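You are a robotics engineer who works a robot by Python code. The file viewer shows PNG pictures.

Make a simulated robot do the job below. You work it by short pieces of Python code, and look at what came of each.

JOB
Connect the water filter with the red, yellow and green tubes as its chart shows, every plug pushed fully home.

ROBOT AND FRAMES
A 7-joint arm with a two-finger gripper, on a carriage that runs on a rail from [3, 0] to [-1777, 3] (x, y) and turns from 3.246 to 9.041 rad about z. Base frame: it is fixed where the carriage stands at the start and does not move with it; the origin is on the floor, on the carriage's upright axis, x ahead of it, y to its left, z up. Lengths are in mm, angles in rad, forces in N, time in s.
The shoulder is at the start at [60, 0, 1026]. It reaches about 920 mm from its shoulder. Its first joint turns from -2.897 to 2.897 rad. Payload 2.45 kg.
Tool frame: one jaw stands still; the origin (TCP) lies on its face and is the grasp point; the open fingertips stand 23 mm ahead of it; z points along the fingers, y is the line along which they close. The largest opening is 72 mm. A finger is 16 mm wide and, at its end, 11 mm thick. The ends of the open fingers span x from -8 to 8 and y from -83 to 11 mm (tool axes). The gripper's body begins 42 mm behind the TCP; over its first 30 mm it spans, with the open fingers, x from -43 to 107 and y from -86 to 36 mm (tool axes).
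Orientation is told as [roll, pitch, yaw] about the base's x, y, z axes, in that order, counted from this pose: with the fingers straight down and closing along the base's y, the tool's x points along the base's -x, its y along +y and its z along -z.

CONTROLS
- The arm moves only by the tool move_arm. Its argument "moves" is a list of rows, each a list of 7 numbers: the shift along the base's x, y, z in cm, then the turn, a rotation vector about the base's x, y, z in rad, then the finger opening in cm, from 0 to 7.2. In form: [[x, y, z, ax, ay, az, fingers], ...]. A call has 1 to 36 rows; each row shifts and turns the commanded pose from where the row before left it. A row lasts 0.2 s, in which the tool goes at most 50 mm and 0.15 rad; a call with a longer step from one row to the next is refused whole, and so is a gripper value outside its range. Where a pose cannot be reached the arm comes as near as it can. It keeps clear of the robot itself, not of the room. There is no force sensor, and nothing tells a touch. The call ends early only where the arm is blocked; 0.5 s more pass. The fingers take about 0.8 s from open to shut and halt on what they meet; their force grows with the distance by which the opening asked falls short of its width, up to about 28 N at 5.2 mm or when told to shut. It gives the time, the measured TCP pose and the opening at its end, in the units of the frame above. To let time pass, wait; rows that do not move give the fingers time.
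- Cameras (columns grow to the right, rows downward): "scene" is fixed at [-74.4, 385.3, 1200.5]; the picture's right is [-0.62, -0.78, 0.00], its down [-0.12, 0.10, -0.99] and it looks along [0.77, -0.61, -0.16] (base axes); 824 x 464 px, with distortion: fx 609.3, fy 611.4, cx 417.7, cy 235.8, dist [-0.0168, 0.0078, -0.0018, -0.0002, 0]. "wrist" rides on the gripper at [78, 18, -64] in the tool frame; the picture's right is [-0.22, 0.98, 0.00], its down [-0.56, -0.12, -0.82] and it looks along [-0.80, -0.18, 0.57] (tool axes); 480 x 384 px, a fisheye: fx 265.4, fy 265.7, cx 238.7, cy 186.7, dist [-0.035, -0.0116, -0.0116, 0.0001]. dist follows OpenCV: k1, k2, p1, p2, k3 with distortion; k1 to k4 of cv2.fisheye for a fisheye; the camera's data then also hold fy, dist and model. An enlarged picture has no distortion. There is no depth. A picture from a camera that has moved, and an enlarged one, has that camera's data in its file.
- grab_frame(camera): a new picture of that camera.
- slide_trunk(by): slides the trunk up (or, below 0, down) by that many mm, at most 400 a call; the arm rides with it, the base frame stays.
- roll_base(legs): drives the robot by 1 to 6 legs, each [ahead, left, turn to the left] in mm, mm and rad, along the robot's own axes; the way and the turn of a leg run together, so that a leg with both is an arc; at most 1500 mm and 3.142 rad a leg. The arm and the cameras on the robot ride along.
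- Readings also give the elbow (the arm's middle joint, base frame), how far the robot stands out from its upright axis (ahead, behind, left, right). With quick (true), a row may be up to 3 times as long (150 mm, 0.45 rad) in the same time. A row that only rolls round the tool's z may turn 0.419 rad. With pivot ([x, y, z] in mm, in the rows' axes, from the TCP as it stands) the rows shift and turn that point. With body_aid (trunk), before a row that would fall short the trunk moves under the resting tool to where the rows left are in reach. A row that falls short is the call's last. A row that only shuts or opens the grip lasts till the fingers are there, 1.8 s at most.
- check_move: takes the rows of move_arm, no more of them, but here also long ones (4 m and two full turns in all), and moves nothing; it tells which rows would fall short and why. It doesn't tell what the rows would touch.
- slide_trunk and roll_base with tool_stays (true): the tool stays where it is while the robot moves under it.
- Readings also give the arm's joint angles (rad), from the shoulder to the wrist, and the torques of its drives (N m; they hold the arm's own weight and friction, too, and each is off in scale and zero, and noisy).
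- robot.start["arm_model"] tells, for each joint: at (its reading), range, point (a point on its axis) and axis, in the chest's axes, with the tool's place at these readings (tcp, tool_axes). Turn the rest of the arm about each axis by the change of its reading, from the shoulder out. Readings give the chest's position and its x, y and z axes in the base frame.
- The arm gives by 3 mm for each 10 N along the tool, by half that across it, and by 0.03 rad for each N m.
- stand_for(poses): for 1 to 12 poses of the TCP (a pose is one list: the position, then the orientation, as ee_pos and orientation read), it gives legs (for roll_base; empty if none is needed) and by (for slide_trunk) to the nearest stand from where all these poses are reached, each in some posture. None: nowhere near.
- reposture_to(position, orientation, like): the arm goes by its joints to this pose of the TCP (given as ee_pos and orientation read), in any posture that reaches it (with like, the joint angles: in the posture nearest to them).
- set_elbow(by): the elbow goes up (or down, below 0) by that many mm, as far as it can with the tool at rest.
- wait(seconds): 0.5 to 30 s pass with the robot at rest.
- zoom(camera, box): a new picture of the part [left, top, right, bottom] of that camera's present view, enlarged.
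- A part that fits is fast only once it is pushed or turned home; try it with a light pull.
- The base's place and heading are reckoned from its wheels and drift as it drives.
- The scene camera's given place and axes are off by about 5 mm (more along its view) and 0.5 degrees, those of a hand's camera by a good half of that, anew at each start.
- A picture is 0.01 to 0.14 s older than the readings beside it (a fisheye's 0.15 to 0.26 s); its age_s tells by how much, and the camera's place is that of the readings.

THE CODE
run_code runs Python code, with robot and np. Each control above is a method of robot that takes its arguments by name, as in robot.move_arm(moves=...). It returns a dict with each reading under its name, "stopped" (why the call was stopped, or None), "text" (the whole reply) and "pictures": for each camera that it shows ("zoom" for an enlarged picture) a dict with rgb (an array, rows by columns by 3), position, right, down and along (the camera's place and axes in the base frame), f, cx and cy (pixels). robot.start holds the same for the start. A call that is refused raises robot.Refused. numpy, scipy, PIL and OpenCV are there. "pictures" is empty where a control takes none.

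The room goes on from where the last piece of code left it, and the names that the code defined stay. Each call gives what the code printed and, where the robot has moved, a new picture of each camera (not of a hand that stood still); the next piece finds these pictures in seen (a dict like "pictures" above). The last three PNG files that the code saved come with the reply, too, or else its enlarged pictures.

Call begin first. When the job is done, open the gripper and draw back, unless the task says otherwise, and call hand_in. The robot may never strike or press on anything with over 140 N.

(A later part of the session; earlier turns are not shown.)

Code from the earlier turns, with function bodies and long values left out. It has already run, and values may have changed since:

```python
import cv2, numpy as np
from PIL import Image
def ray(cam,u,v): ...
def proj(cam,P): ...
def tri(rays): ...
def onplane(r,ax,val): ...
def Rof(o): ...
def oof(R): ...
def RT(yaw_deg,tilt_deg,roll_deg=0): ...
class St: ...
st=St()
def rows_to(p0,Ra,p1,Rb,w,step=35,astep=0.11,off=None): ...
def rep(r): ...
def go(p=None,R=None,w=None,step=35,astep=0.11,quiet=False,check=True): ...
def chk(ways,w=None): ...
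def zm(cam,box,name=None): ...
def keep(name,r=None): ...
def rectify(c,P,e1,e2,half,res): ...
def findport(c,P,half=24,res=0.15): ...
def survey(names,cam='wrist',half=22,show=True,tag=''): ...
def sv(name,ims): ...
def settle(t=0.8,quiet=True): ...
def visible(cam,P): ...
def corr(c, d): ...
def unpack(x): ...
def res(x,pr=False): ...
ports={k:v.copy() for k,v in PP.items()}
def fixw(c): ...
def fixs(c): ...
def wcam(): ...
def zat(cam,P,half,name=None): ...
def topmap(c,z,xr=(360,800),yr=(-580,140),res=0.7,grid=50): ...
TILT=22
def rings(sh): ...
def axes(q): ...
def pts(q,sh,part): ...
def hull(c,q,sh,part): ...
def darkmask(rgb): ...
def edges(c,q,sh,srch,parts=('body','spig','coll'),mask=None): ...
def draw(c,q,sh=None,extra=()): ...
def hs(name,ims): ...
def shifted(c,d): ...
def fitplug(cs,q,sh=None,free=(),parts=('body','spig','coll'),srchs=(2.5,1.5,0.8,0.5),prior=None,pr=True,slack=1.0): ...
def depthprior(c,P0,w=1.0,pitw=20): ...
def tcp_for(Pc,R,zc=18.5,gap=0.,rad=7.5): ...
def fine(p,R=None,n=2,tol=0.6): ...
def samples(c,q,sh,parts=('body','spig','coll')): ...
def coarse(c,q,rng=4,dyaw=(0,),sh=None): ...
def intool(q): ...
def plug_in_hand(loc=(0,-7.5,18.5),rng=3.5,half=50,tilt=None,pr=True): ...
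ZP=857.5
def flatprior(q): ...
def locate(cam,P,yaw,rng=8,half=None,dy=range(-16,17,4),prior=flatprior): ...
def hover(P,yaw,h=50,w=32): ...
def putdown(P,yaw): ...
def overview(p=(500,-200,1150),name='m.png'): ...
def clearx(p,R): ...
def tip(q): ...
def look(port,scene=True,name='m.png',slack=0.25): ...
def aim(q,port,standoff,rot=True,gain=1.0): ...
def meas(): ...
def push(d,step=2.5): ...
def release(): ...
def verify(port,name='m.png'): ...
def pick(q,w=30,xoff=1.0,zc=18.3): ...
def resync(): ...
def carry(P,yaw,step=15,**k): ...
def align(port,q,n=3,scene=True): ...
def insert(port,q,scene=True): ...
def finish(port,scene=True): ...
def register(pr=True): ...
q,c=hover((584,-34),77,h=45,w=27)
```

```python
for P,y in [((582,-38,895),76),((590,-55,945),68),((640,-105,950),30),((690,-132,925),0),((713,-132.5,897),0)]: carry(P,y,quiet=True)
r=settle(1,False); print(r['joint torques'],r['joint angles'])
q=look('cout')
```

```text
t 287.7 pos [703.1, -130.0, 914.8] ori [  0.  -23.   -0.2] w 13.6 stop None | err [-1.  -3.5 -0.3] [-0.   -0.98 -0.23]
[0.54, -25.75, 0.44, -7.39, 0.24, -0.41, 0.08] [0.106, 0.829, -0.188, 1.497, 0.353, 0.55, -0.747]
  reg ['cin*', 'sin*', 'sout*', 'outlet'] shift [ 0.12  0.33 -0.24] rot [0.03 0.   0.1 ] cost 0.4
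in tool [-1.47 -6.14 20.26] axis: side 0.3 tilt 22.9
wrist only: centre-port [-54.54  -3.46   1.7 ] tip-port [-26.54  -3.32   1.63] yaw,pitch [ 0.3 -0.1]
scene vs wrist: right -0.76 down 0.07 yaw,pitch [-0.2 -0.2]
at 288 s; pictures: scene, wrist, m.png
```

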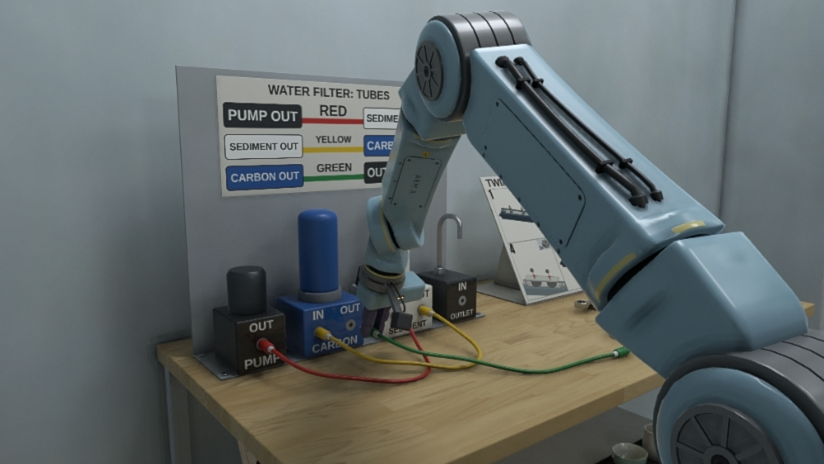

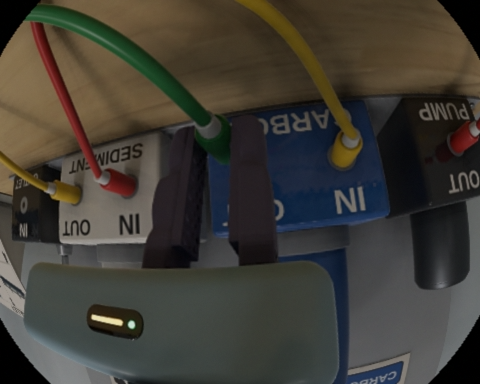

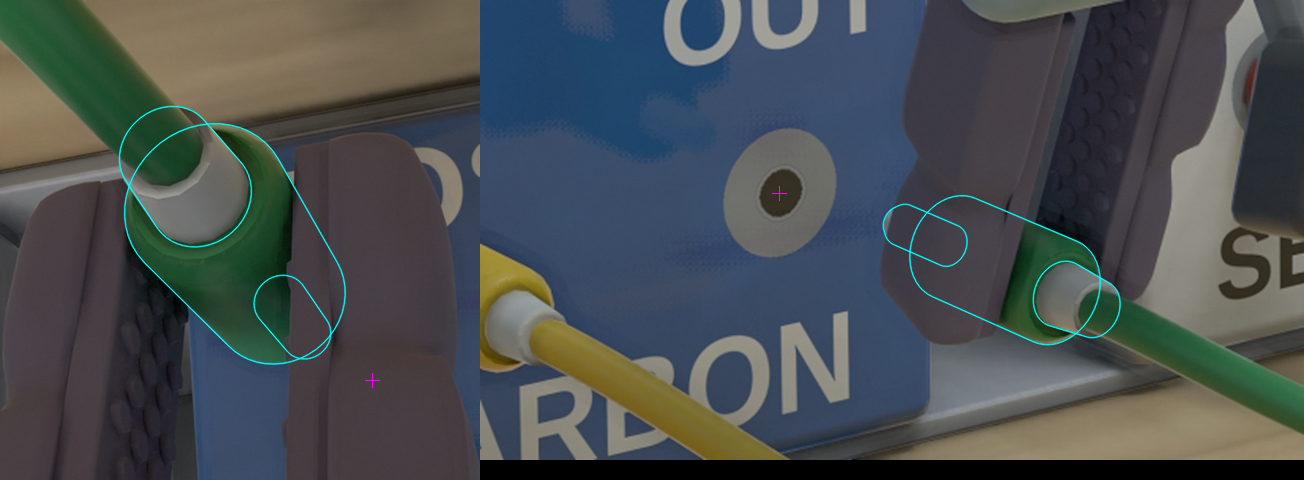

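```python
q=align('cout',q)
```

```text
t 289.7 pos [727.1, -126.4, 913.2] ori [  0.  -23.   -0.2] w 13.6 stop None | err [ 0.5 -3.4 -0.2] [-0.   -0.88  0.  ]
  reg ['cin*', 'sin*', 'sout*', 'outlet'] shift [ 1.08  0.27 -1.18] rot [0.06 0.   0.16] cost 1.3
in tool [-1.46 -6.13 20.25] axis: side 0.3 tilt 22.9
wrist only: centre-port [-31.41   0.9   -0.05] tip-port [-3.41  1.06 -0.11] yaw,pitch [ 0.3 -0.1]
scene vs wrist: right -0.59 down -0.01 yaw,pitch [-0.2 -0.1]
t 291.0 pos [727.4, -126.5, 912.8] ori [  0.  -23.   -0.2] w 13.6 stop None | err [ 1.4 -2.5 -0.7] [-0.   -0.88  0.  ]
  reg ['cin*', 'sin*', 'sout*', 'outlet'] shift [0.37 0.1  0.21] rot [0.05 0.   0.05] cost 0.2
in tool [-1.4  -6.08 20.14] axis: side 0.3 tilt 22.9
wrist only: centre-port [-31.27  -0.44  -0.05] tip-port [-3.27 -0.29 -0.11] yaw,pitch [ 0.3 -0.1]
scene vs wrist: right -0.66 down 0.11 yaw,pitch [-0.2  0. ]
at 291 s; pictures: scene, wrist, m.png
```

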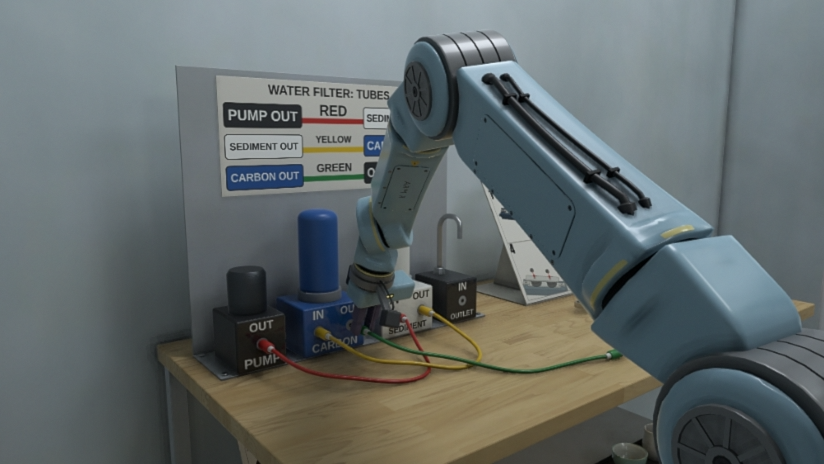

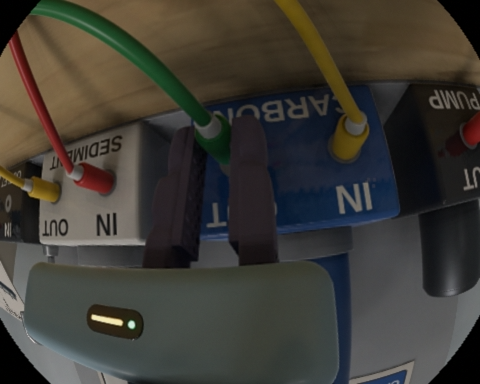

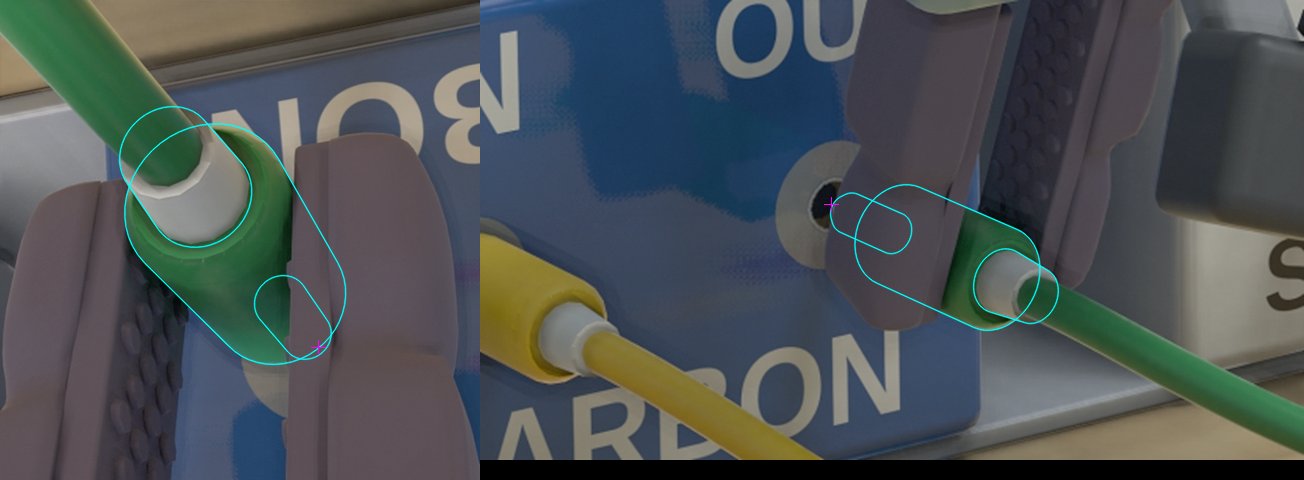

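```python
q,ok=insert('cout',q)
```

```text
t 293.3 pos [734.6, -126.1, 913.5] ori [  0.  -22.8  -0.2] w 13.6 stop None | err [-1.7 -2.3 -0.1] [-0.   -0.71  0.  ]
  torques [-0.89, -27.01, 0.98, -8.7, 0.42, -0.64, 0.05]
  reg ['cin*', 'sin*', 'sout*'] shift [ 1.05 -0.23  0.08] rot [-0.02 -0.01  0.04] cost 0.4
in tool [-1.65 -6.2  20.41] axis: side 0.2 tilt 22.7
wrist only: centre-port [-22.22  -0.12   0.  ] tip-port [ 5.78 -0.09 -0.02] yaw,pitch [ 0.1 -0. ]
scene vs wrist: right -0.47 down 0.01 yaw,pitch [-0.4 -0.1]
t 295.5 pos [743.8, -126.8, 913.7] ori [  0.1 -22.6  -0.3] w 13.6 stop None | err [-1.5 -3.   0.1] [ 0.05 -0.48 -0.03]
  torques [-0.95, -28.48, 1.21, -10.85, 0.64, -1.5, 0.0]
  reg ['cin*', 'sin*', 'sout*'] shift [0.4  0.35 0.56] rot [ 0.03 -0.    0.02] cost 0.3
in tool [-1.45 -6.1  20.19] axis: side 0.1 tilt 22.9
wrist only: centre-port [-14.48   0.05   0.18] tip-port [13.52 -0.04 -0.04] yaw,pitch [-0.2 -0.4]
scene vs wrist: right -0.42 down -0.09 yaw,pitch [-0.1 -0.1]
t 297.0 pos [744.4, -127.0, 913.9] ori [  0.1 -22.1  -0.4] w 13.6 stop None | err [-5.4 -3.2  0.3] [ 0.05  0.04 -0.15]
  torques [-1.13, -29.36, 0.89, -14.32, 0.94, -2.85, 0.0]
  reg ['cin*', 'sin*', 'sout*'] shift [ 0.55  0.53 -0.04] rot [ 0.05 -0.    0.03] cost 0.3
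in tool [-1.42 -6.07 20.14] axis: side 0.0 tilt 22.9
wrist only: centre-port [-13.98   0.08   0.3 ] tip-port [14.02 -0.05 -0.07] yaw,pitch [-0.3 -0.8]
scene vs wrist: right -0.49 down -0.10 yaw,pitch [ 0.1 -0.4]
at 297 s; pictures: scene, wrist, m.png
```

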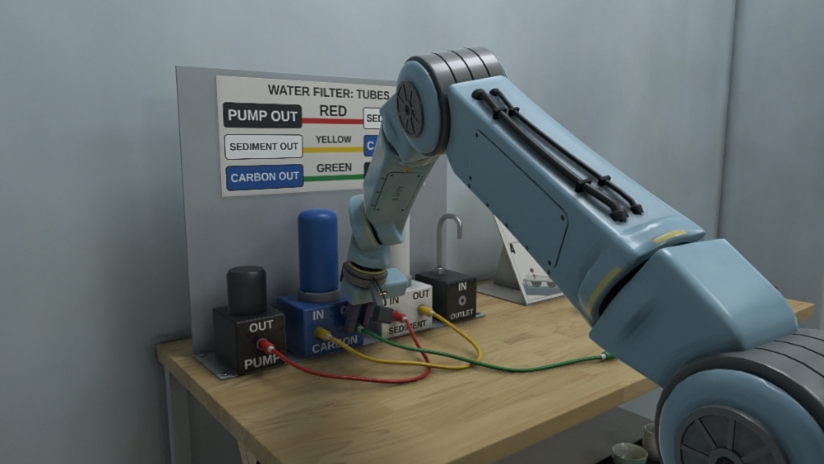

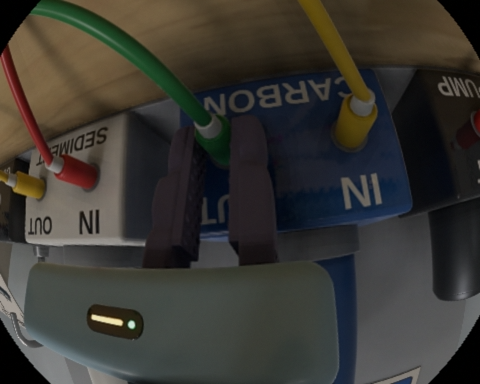

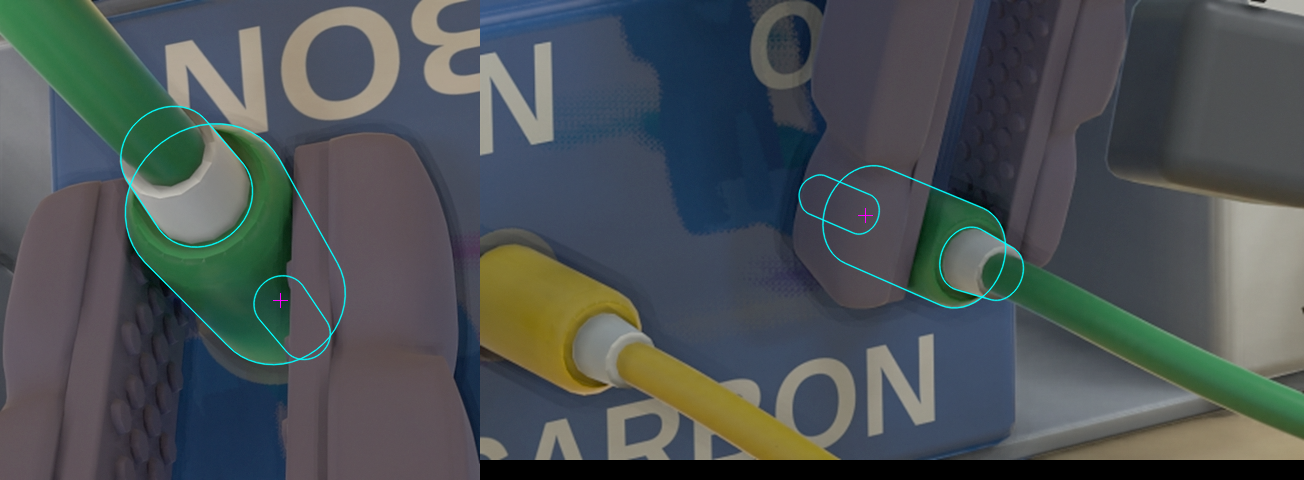

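```python
print(finish('cout'))
go((600,-180,1080),RT(0,0),quiet=True)
overview((540,-330,1150),'m2.png')
```

```text
t 299.0 pos [742.5, -126.6, 912.2] ori [ -0.2 -23.3  -0.1] w 13.6 stop None | err [ 2.7 -2.8 -1.4] [-0.22 -1.16  0.03]
  torques [0.41, -26.36, 0.47, -4.64, -0.03, 0.79, 0.08]
  reg ['cin*', 'sin*', 'sout*'] shift [ 0.    0.69 -0.68] rot [0.02 0.   0.04] cost 0.4
in tool [-1.39 -6.11 20.14] axis: side -0.1 tilt 22.9
wrist only: centre-port [-14.49   0.01  -0.12] tip-port [13.51 -0.05  0.04] yaw,pitch [-0.1  0.3]
scene vs wrist: right -0.35 down -0.00 yaw,pitch [-0.2  0.5]
t 300.9 pos [743.3, -126.5, 912.7] ori [  0.1 -22.2  -0.4] w 13.6 stop None | err [-6.5 -2.7 -0.9] [ 0.05 -0.13 -0.15]
  torques [-1.93, -28.11, 1.6, -13.26, 0.93, -2.45, 0.01]
t 302.7 pos [743.2, -126.5, 912.5] ori [ -0.1 -22.7  -0.3] w 13.6 stop None | err [-1.1 -2.7 -1.1] [-0.11 -0.65 -0.1 ]
  torques [-1.46, -27.68, 1.38, -8.38, 0.48, -0.46, 0.03]
t 307.6 pos [685.7, -122.1, 993.0] ori [ -0.1 -22.7  -0.3] w 24.2 stop None | err [ 0.4 -1.3 -0.6] [-0.11 -0.65 -0.1 ]
13.510854341161235
at 311 s; pictures: scene, wrist, m.png, m2.png
```

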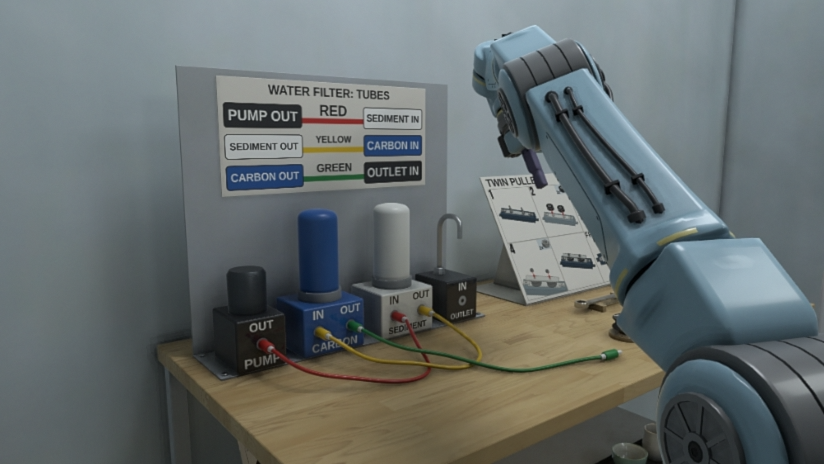

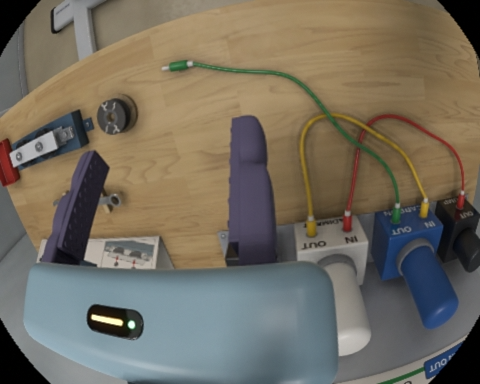

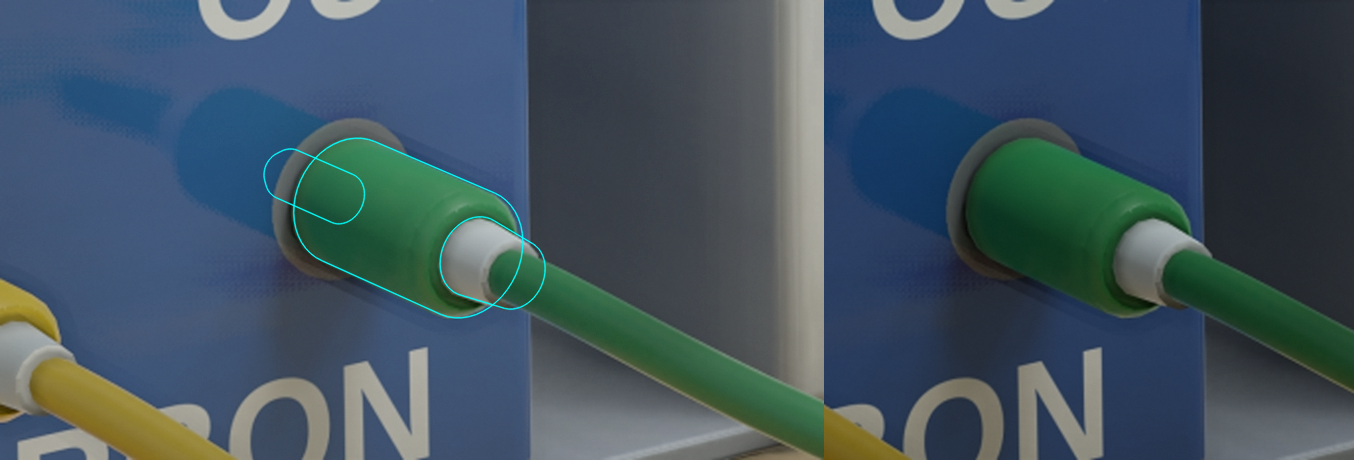

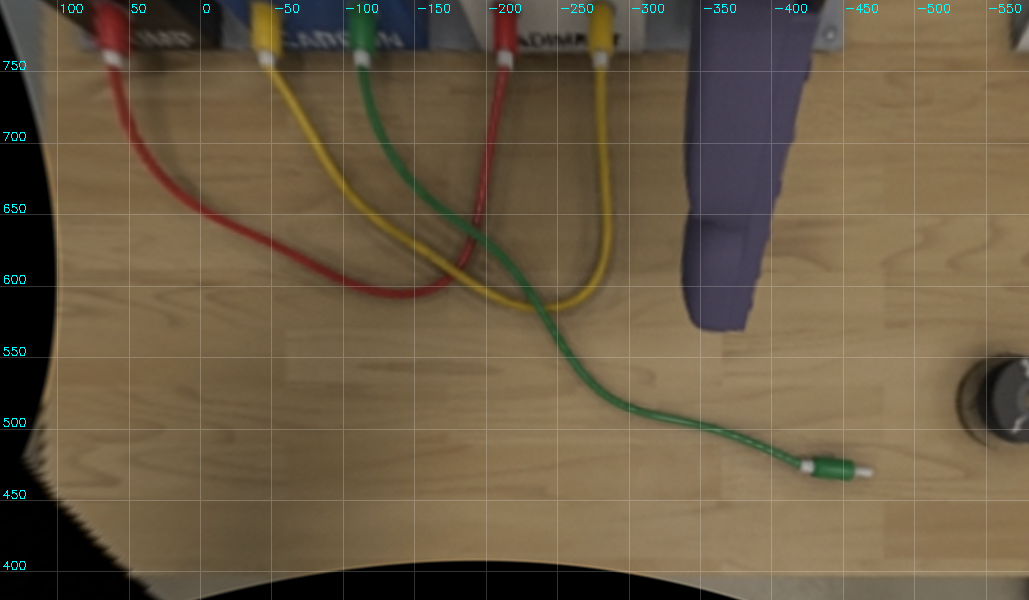

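```python
R=RT(-96,TILT); R0_=RT(0,TILT)
chk([((500,-380,1050),RT(-50,0)),(tcp_for((472,-443,ZP),R)+[0,0,45],R),(tcp_for((472,-443,ZP),R),R),(tcp_for((600,-420,930),RT(-50,TILT)),RT(-50,TILT)),(tcp_for((713,-385,895),R0_),R0_),(tcp_for((762,-385,895),R0_),R0_)])
go((500,-380,1050),RT(-50,0),w=30,quiet=True)
q,c=hover((472,-443),-96,h=45,w=30); hs('m.png',[draw(c,q)]); print(st.last['text'])
```

```text
every row is in reach
t 315.9 pos [485.3, -440.4, 919.1] ori [  0.  -22.7 -96. ] w 30.4 stop None | err [ 0.1 -3.  -0.6] [-0.74  0.08  0.03]
plug [ 474.41 -441.52  857.52] yaw -96.0 pitch -0.2 n [128] med|r| 0.07 {} off []
time_s: 316.7
ee_pos: [485.9, -439.4, 920.4]
orientation: [-0.001, -0.397, -1.671]
width: 30.4
joint angles: [0.185, 0.974, -0.899, 1.574, 0.45, 0.768, 0.276]
joint torques: [0.67, -23.89, -4.97, -5.46, -0.02, -0.4, 0.06]
elbow: [397.3, -96.8, 1234.8]
trunk travel left (down, up): [-509.0, 81.0]
robot x, y, heading: [-1.3, 1.7, 0.001]
stands out: [550.0, 1988.0, 218.0, 462.0]
chest position: [0.8, 0.3, 1025.3]
chest axes: [[1.0, 0.0, 0.0], [0.0, 1.0, 0.0], [0.0, 0.0, 1.0]]
at 317 s; pictures: scene, wrist, m.png
```

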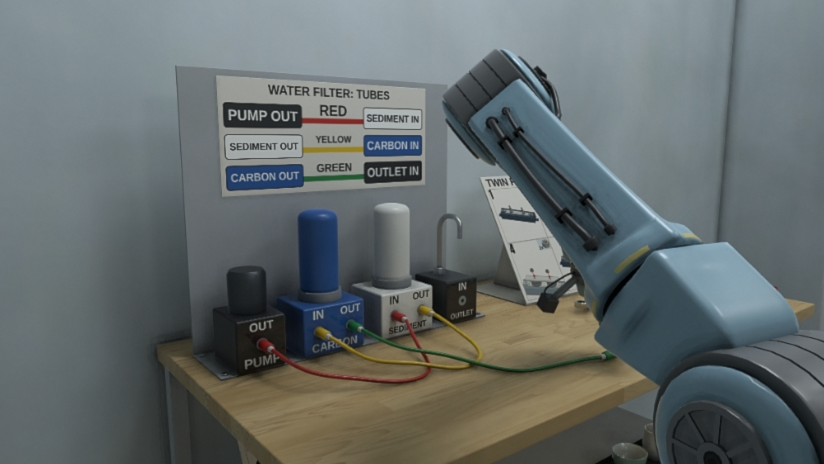

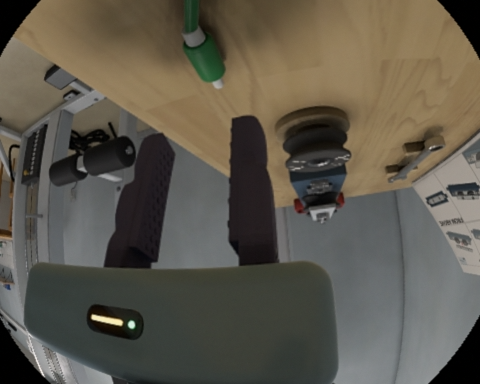

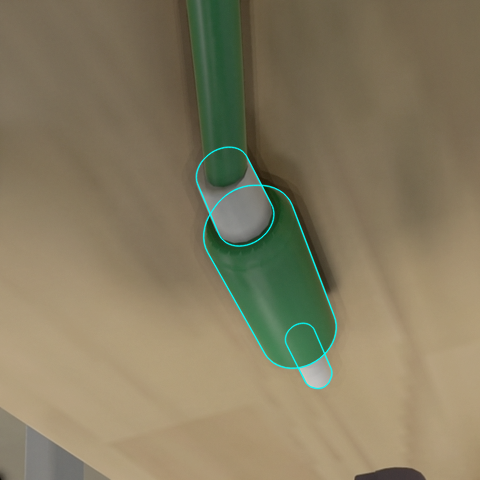

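```python
qh=pick(q)
```

```text
plug [ 473.97 -441.6   858.  ] yaw -96.0 pitch -0.2 n [89] med|r| 0.04 {} off []
in tool [  3.91 -11.82  20.38] axis: side 0.2 tilt 22.7
corr [-2.4  4.1 -3.4]
t 321.8 pos [486.4, -432.7, 876.1] ori [  0.  -22.7 -96.4] w 12.8 stop None | err [ 1.6 -1.9 -0.1] [-0.74  0.08 -0.39]
plug [ 476.17 -442.06  857.47] yaw -96.1 pitch -0.5 n [55] med|r| 0.04 {} off []
in tool [-1.77 -5.81 19.73] axis: side -0.0 tilt 23.0
at 322 s; pictures: scene, wrist, m.png
```

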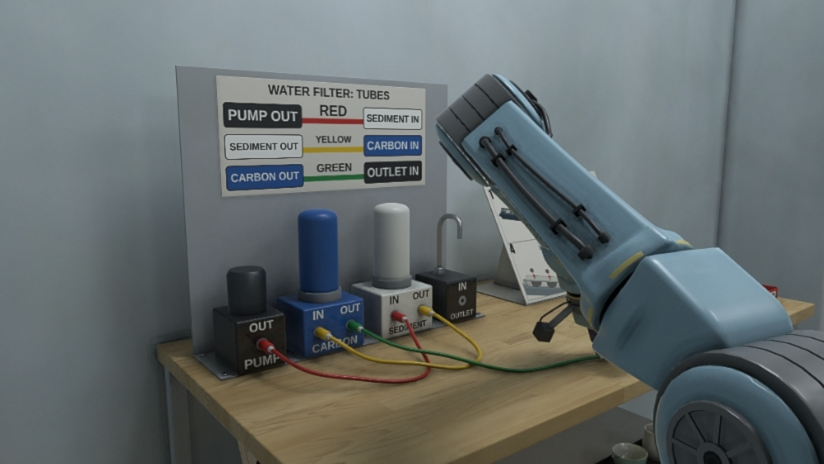

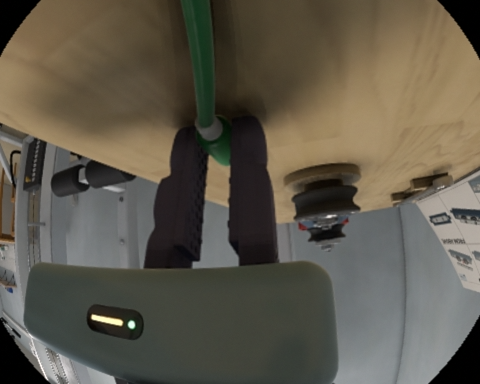

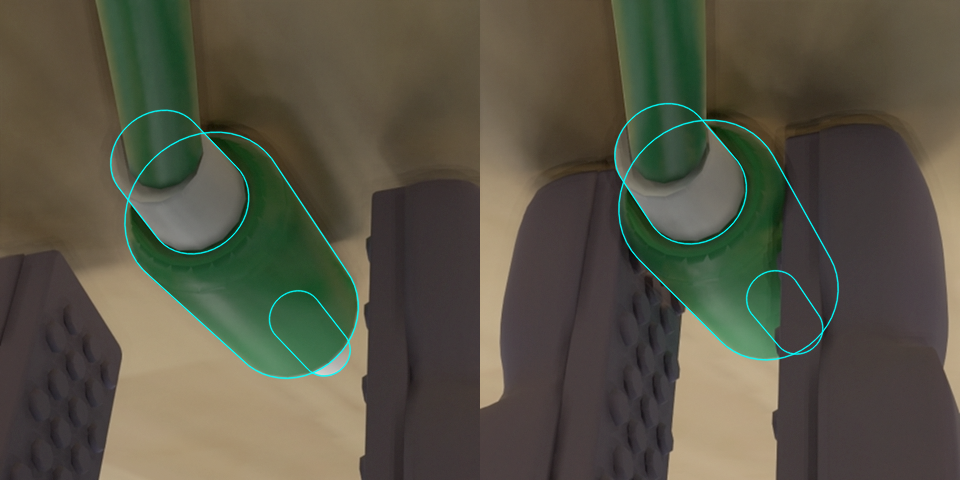

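```python
for P,y in [((482,-432,895),-94),((540,-418,925),-70),((620,-403,925),-35),((680,-388,910),-5),((713,-385,896),0)]: carry(P,y,quiet=True)
r=settle(1,False); print(r['joint torques'],r['joint angles'])
q=look('outlet')
```

```text
t 329.3 pos [705.4, -382.1, 913.0] ori [ -0.3 -22.6   0. ] w 12.8 stop None | err [ 1.4 -2.9 -0.6] [-0.32 -0.57 -0.13]
[0.35, -30.04, 1.3, -8.6, 0.35, -0.35, 0.07] [0.545, 1.098, -0.108, 0.894, 0.145, 0.993, -1.065]
  reg ['sout*'] shift [0.05 0.14 0.4 ] rot [ 0.01 -0.01  0.  ] cost 0.1
in tool [-1.59 -5.81 19.62] axis: side -0.5 tilt 23.1
wrist only: centre-port [-52.22  -4.64   0.42] tip-port [-24.22  -4.92   0.2 ] yaw,pitch [-0.6 -0.4]
scene vs wrist: right -0.63 down 0.01 yaw,pitch [-1.4 -0.5]
at 329 s; pictures: scene, wrist, m.png
```

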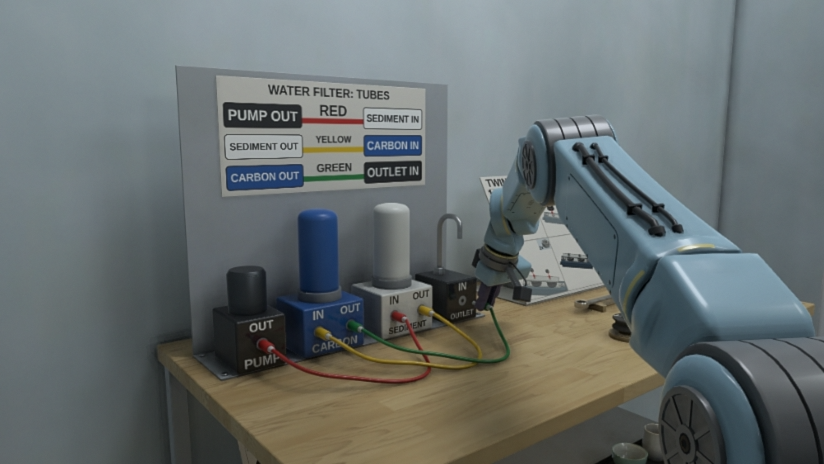

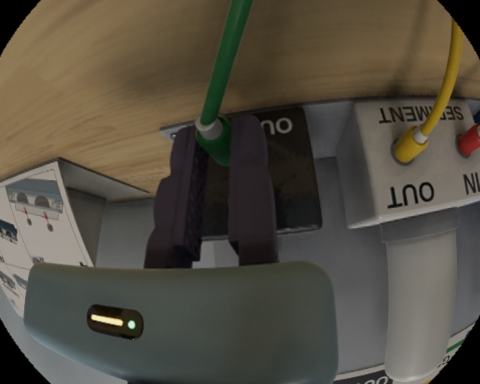

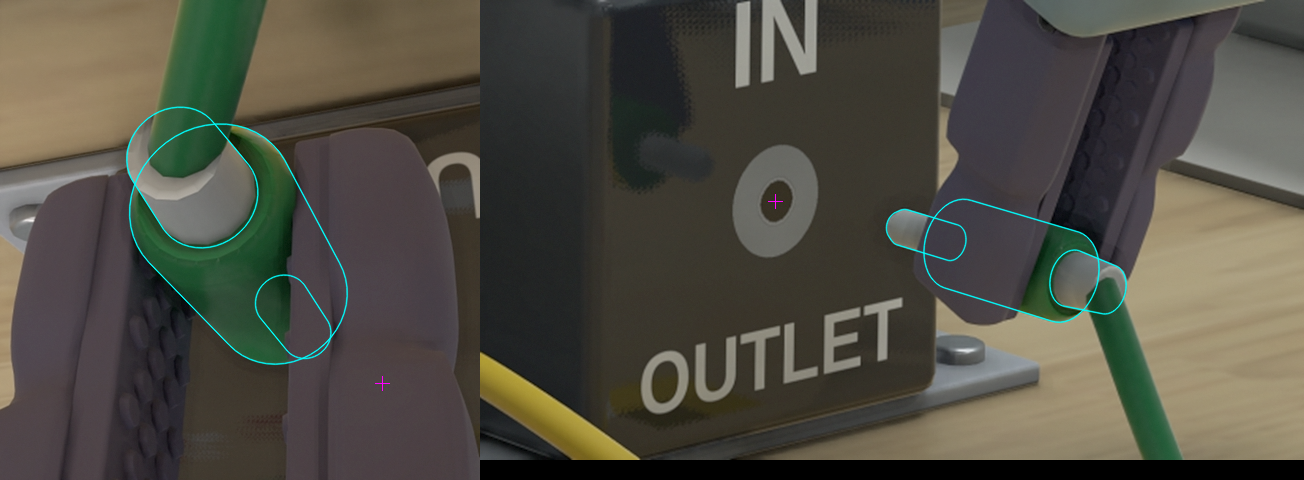

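```python
q=align('outlet',q)
c=zat('scene',(760,-385,990),55); 
```

```text
t 331.2 pos [724.9, -377.3, 912.4] ori [  0.2 -23.    0.3] w 12.8 stop None | err [ 0.8 -2.7 -0.8] [ 0.16 -0.72 -0.11]
  reg ['sout*'] shift [ 0.49 -0.47  0.55] rot [ 0.01 -0.01 -0.02] cost 0.2
in tool [-1.57 -5.82 19.63] axis: side -0.5 tilt 23.1
wrist only: centre-port [-32.77   0.29   0.22] tip-port [-4.77  0.26  0.11] yaw,pitch [-0.1 -0.2]
scene vs wrist: right -0.90 down 0.29 yaw,pitch [-0.9 -0.2]
at 331 s; pictures: scene, wrist, m.png
```

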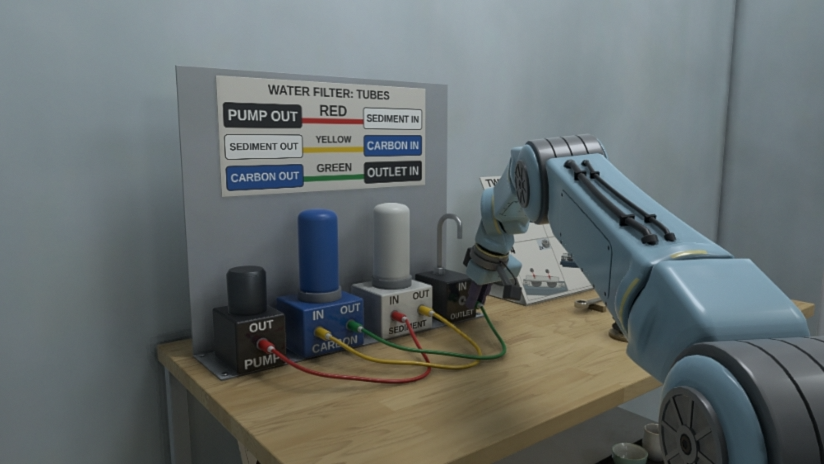

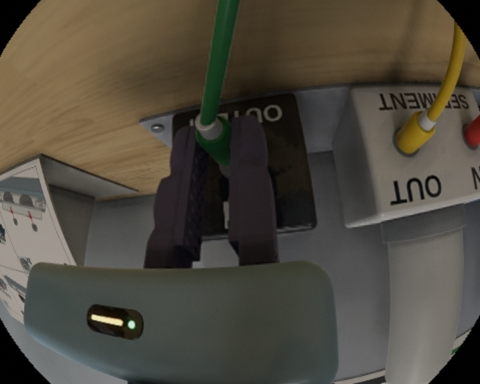

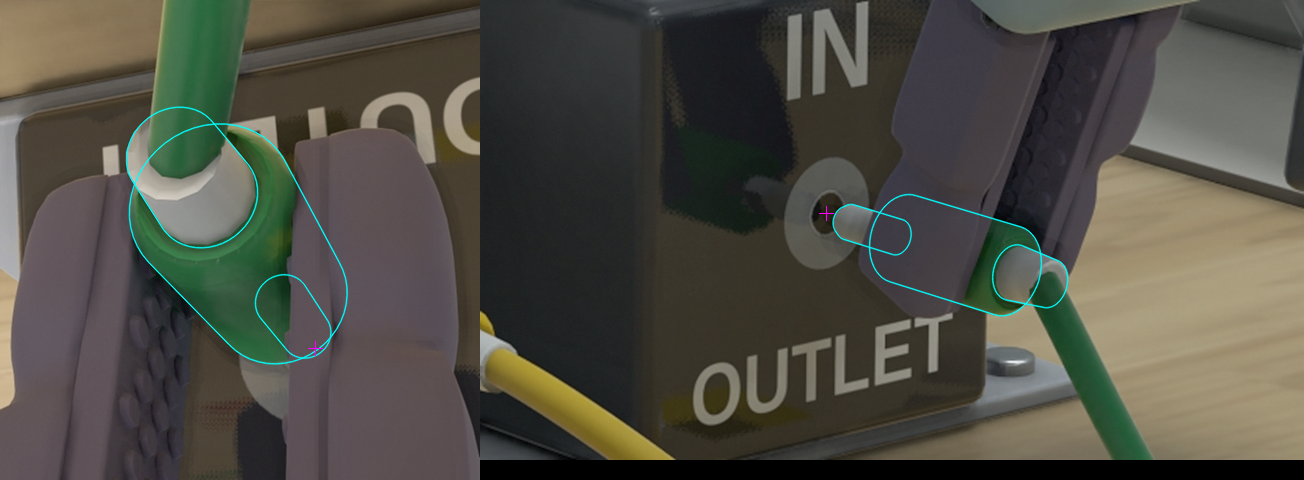

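```python
q[:3]+=[0.5,0.2,-0.1]
q,ok=insert('outlet',q)
```

```text
t 333.5 pos [735.7, -378.2, 911.8] ori [  0.  -22.9   0.3] w 12.8 stop None | err [ 0.4 -3.4 -1.4] [ 0.   -0.55 -0.17]
  torques [-0.84, -31.03, 2.0, -9.42, 0.62, -0.6, 0.04]
  reg ['sout*'] shift [0.28 0.04 0.78] rot [ 0.02 -0.01 -0.01] cost 0.2
in tool [-1.72 -5.86 19.75] axis: side -0.4 tilt 22.8
wrist only: centre-port [-22.28   0.24   0.31] tip-port [5.72 0.23 0.32] yaw,pitch [-0.  0.]
scene vs wrist: right -0.46 down 0.29 yaw,pitch [ 0.  -0.3]
t 335.6 pos [742.9, -378.4, 914.3] ori [ -0.1 -22.7   0.2] w 12.8 stop None | err [-1.4 -3.6  1.1] [-0.05 -0.44 -0.25]
  torques [-2.17, -32.49, 2.5, -11.08, 1.02, -1.31, 0.05]
  reg ['sout*'] shift [ 0.16 -0.41 -0.32] rot [-0.01  0.   -0.01] cost 0.1
in tool [-1.52 -5.77 19.54] axis: side -0.4 tilt 23.1
wrist only: centre-port [-14.7    0.32   0.38] tip-port [13.3   0.23  0.15] yaw,pitch [-0.2 -0.5]
scene vs wrist: right -0.58 down 0.16 yaw,pitch [-0.1 -0.2]
t 337.1 pos [743.2, -379.1, 913.2] ori [  0.3 -22.2   0. ] w 12.8 stop None | err [-5.6 -4.3 -0. ] [ 0.32  0.08 -0.33]
  torques [-3.94, -33.68, 3.17, -13.57, 1.58, -2.92, 0.07]
  reg ['sout*'] shift [ 0.4  -0.87 -0.51] rot [-0.02 -0.   -0.01] cost 0.4
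in tool [-1.55 -5.74 19.59] axis: side -0.3 tilt 22.9
wrist only: centre-port [-13.91   0.34   0.71] tip-port [14.08  0.34  0.38] yaw,pitch [ 0.  -0.7]
scene vs wrist: right -0.26 down 0.37 yaw,pitch [ 0.4 -0.3]
at 337 s; pictures: scene, wrist, m.png
```

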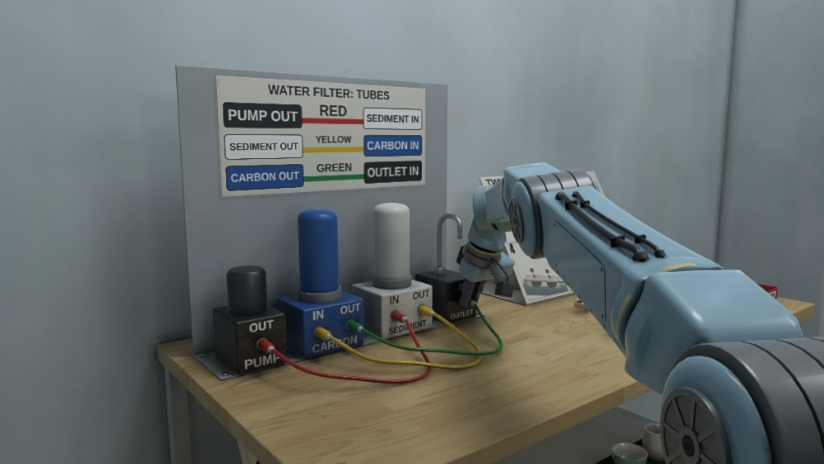

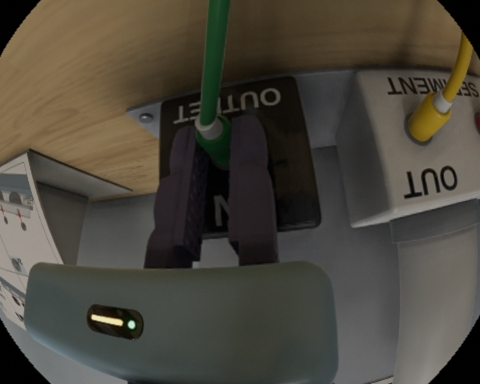

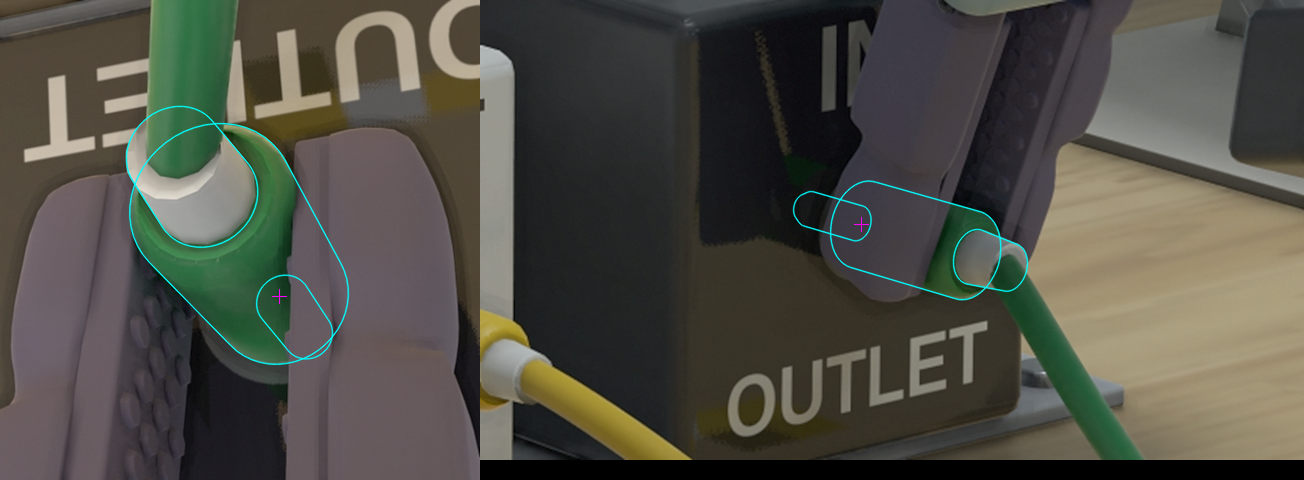

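```python
def release():
    go(w=25,quiet=True); settle(0.5); go(st.p+[0,3,0],quiet=True); go(st.p+[-20,0,30],step=10,quiet=True); go(st.p+[-50,0,45],step=20,quiet=True); settle(0.9,False)
print(finish('outlet'))
```

```text
t 339.1 pos [741.6, -377.1, 912.6] ori [ -0.2 -23.5   0.4] w 12.8 stop None | err [ 2.8 -2.3 -0.6] [-0.15 -1.24 -0.12]
  torques [1.79, -29.83, 0.77, -6.56, -0.14, 0.8, 0.05]
  reg ['sout*'] shift [-0.27 -0.14 -0.91] rot [-0.03  0.    0.01] cost 0.3
in tool [-1.54 -5.81 19.57] axis: side -0.3 tilt 22.9
wrist only: centre-port [-15.8   -0.19   0.44] tip-port [12.2  -0.15  0.68] yaw,pitch [0.1 0.5]
scene vs wrist: right -1.28 down 0.52 yaw,pitch [0.1 0.4]
t 341.1 pos [743.8, -377.6, 912.7] ori [  0.3 -22.3   0. ] w 12.8 stop None | err [-5.  -2.8 -0.5] [ 0.27  0.02 -0.35]
  torques [-4.48, -33.94, 3.3, -13.75, 1.66, -2.97, 0.05]
t 342.7 pos [743.6, -377.6, 912.4] ori [  0.1 -22.8   0.2] w 12.8 stop None | err [ 0.3 -2.8 -0.8] [ 0.06 -0.49 -0.21]
  torques [-0.15, -32.3, 1.68, -10.44, 0.64, -1.35, 0.04]
t 347.8 pos [674.7, -375.4, 988.0] ori [ -0.2 -23.    0.4] w 25.1 stop None | err [ 1.4 -3.6 -0.2] [-0.15 -0.72 -0.12]
12.201682386613356
at 348 s; pictures: scene, wrist, m.png
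```

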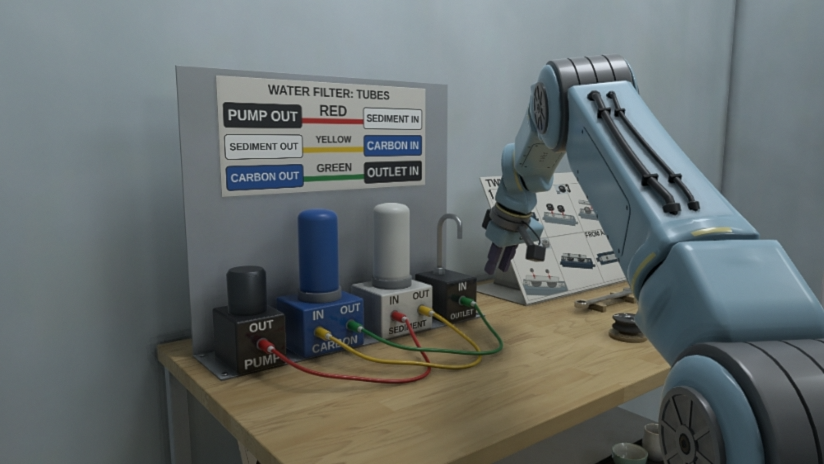

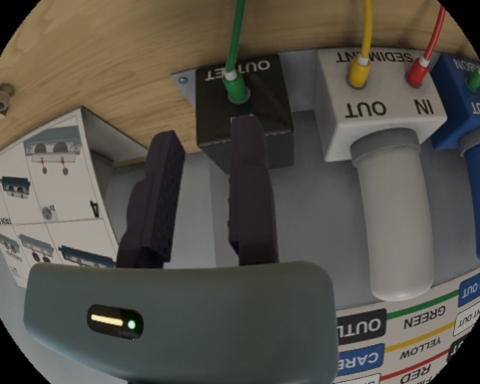

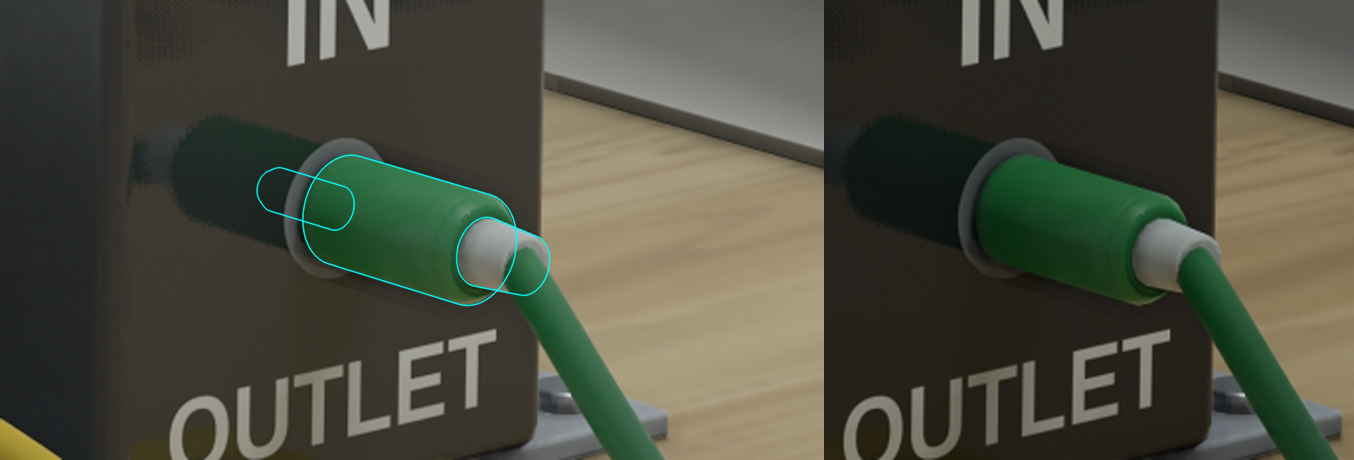

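```python
go((560,-330,1080),RT(0,5),w=72,quiet=True)
go((400,-330,1180),RT(0,0),quiet=True); r=settle(10,False)
ims=[]
for nm,P in ports.items():
    q0=np.r_[P-[14,0,0],0,0]; b=zat('scene',q0[:3],16)
    q1,_,_=fitplug([b],q0,parts=('body',),srchs=(1.0,0.7,0.5),prior=lambda z:[30*(z[1]-P[1]),300*z[3],30*z[4]],pr=False)
    print(nm,'gap shoulder-face %.2f mm, dz %.2f'%(P[0]-14-q1[0],q1[2]-P[2]))
    ims.append(b['rgb'][80:380,200:620])
Image.fromarray(np.vstack([np.hstack(ims[:3]),np.hstack(ims[3:])])).save('m.png')
zz=zm('scene',[150,55,560,400]); Image.fromarray(zz['rgb']).save('m2.png')
```

```text
t 360.8 pos [399.0, -333.0, 1179.1] ori [ 0.1 -0.7 -0.2] w 71.4 stop None | err [-1.  -3.  -0.9] [ 0.06 -0.74 -0.17]
pump gap shoulder-face -0.13 mm, dz -0.02
cin gap shoulder-face -0.45 mm, dz -0.11
cout gap shoulder-face -0.49 mm, dz -0.15
sin gap shoulder-face -0.35 mm, dz -0.03
sout gap shoulder-face -0.38 mm, dz -0.13
outlet gap shoulder-face -0.20 mm, dz 0.03
at 361 s; pictures: scene, wrist, m.png, m2.png
```

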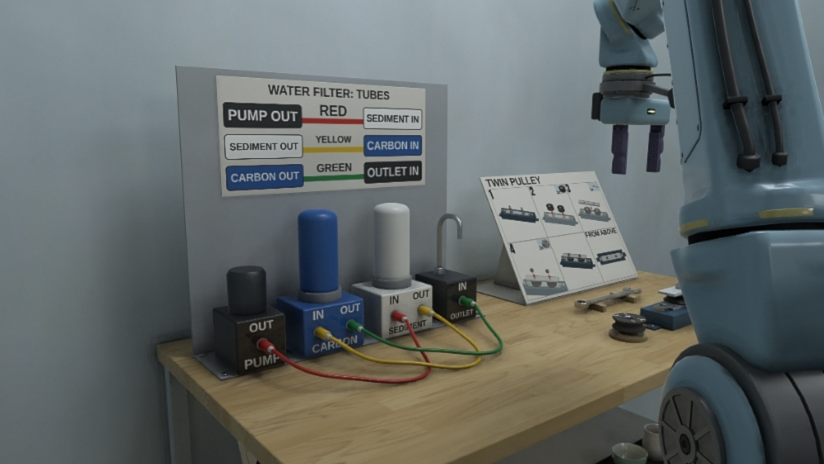

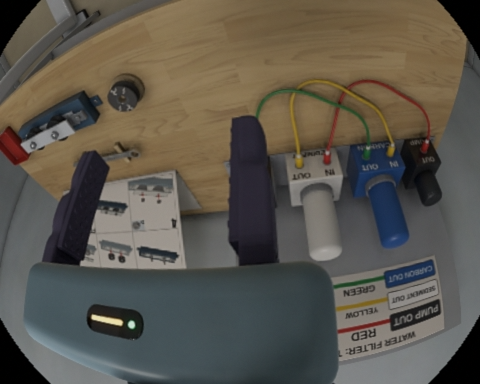

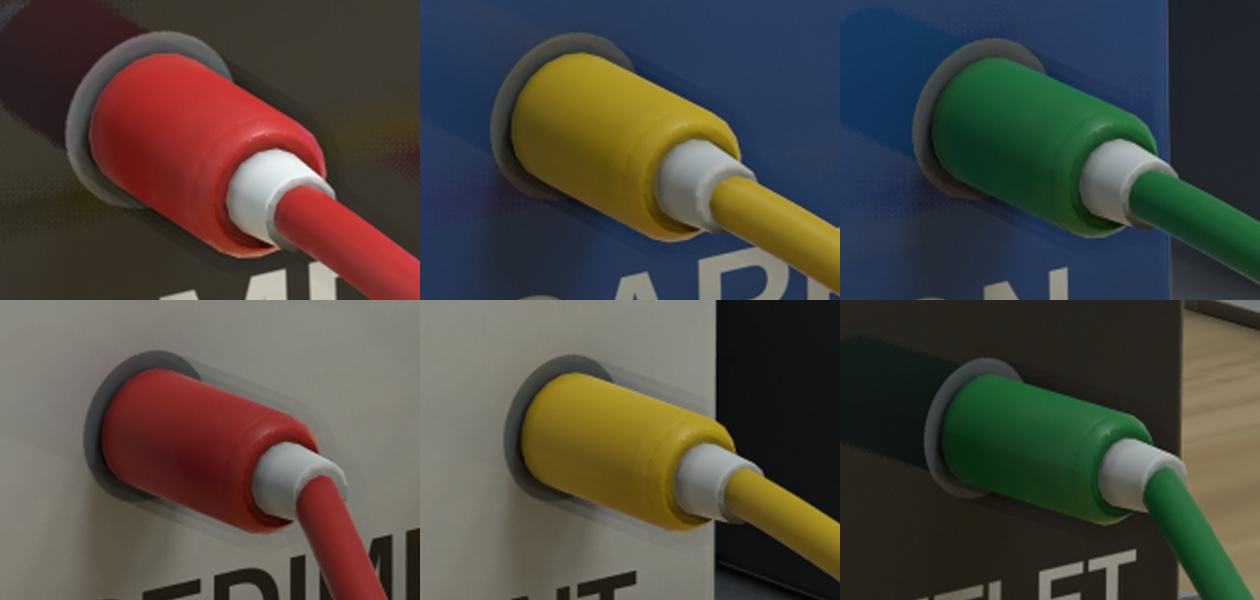

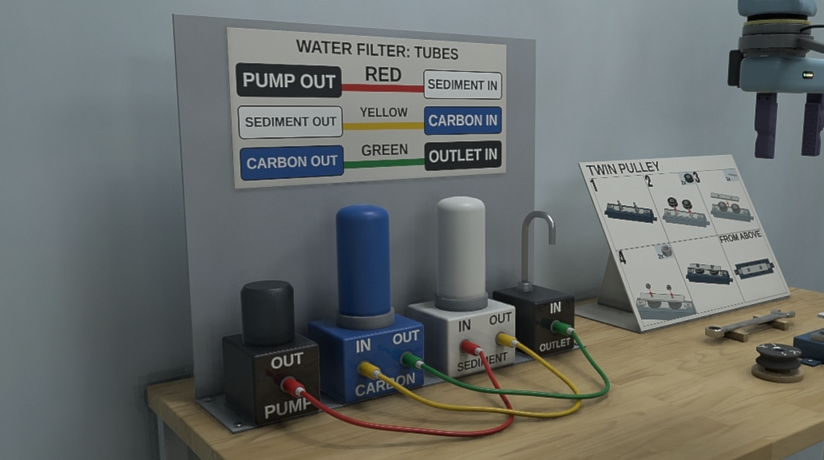

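Request:
hand_in()

```text
Handed in.
```

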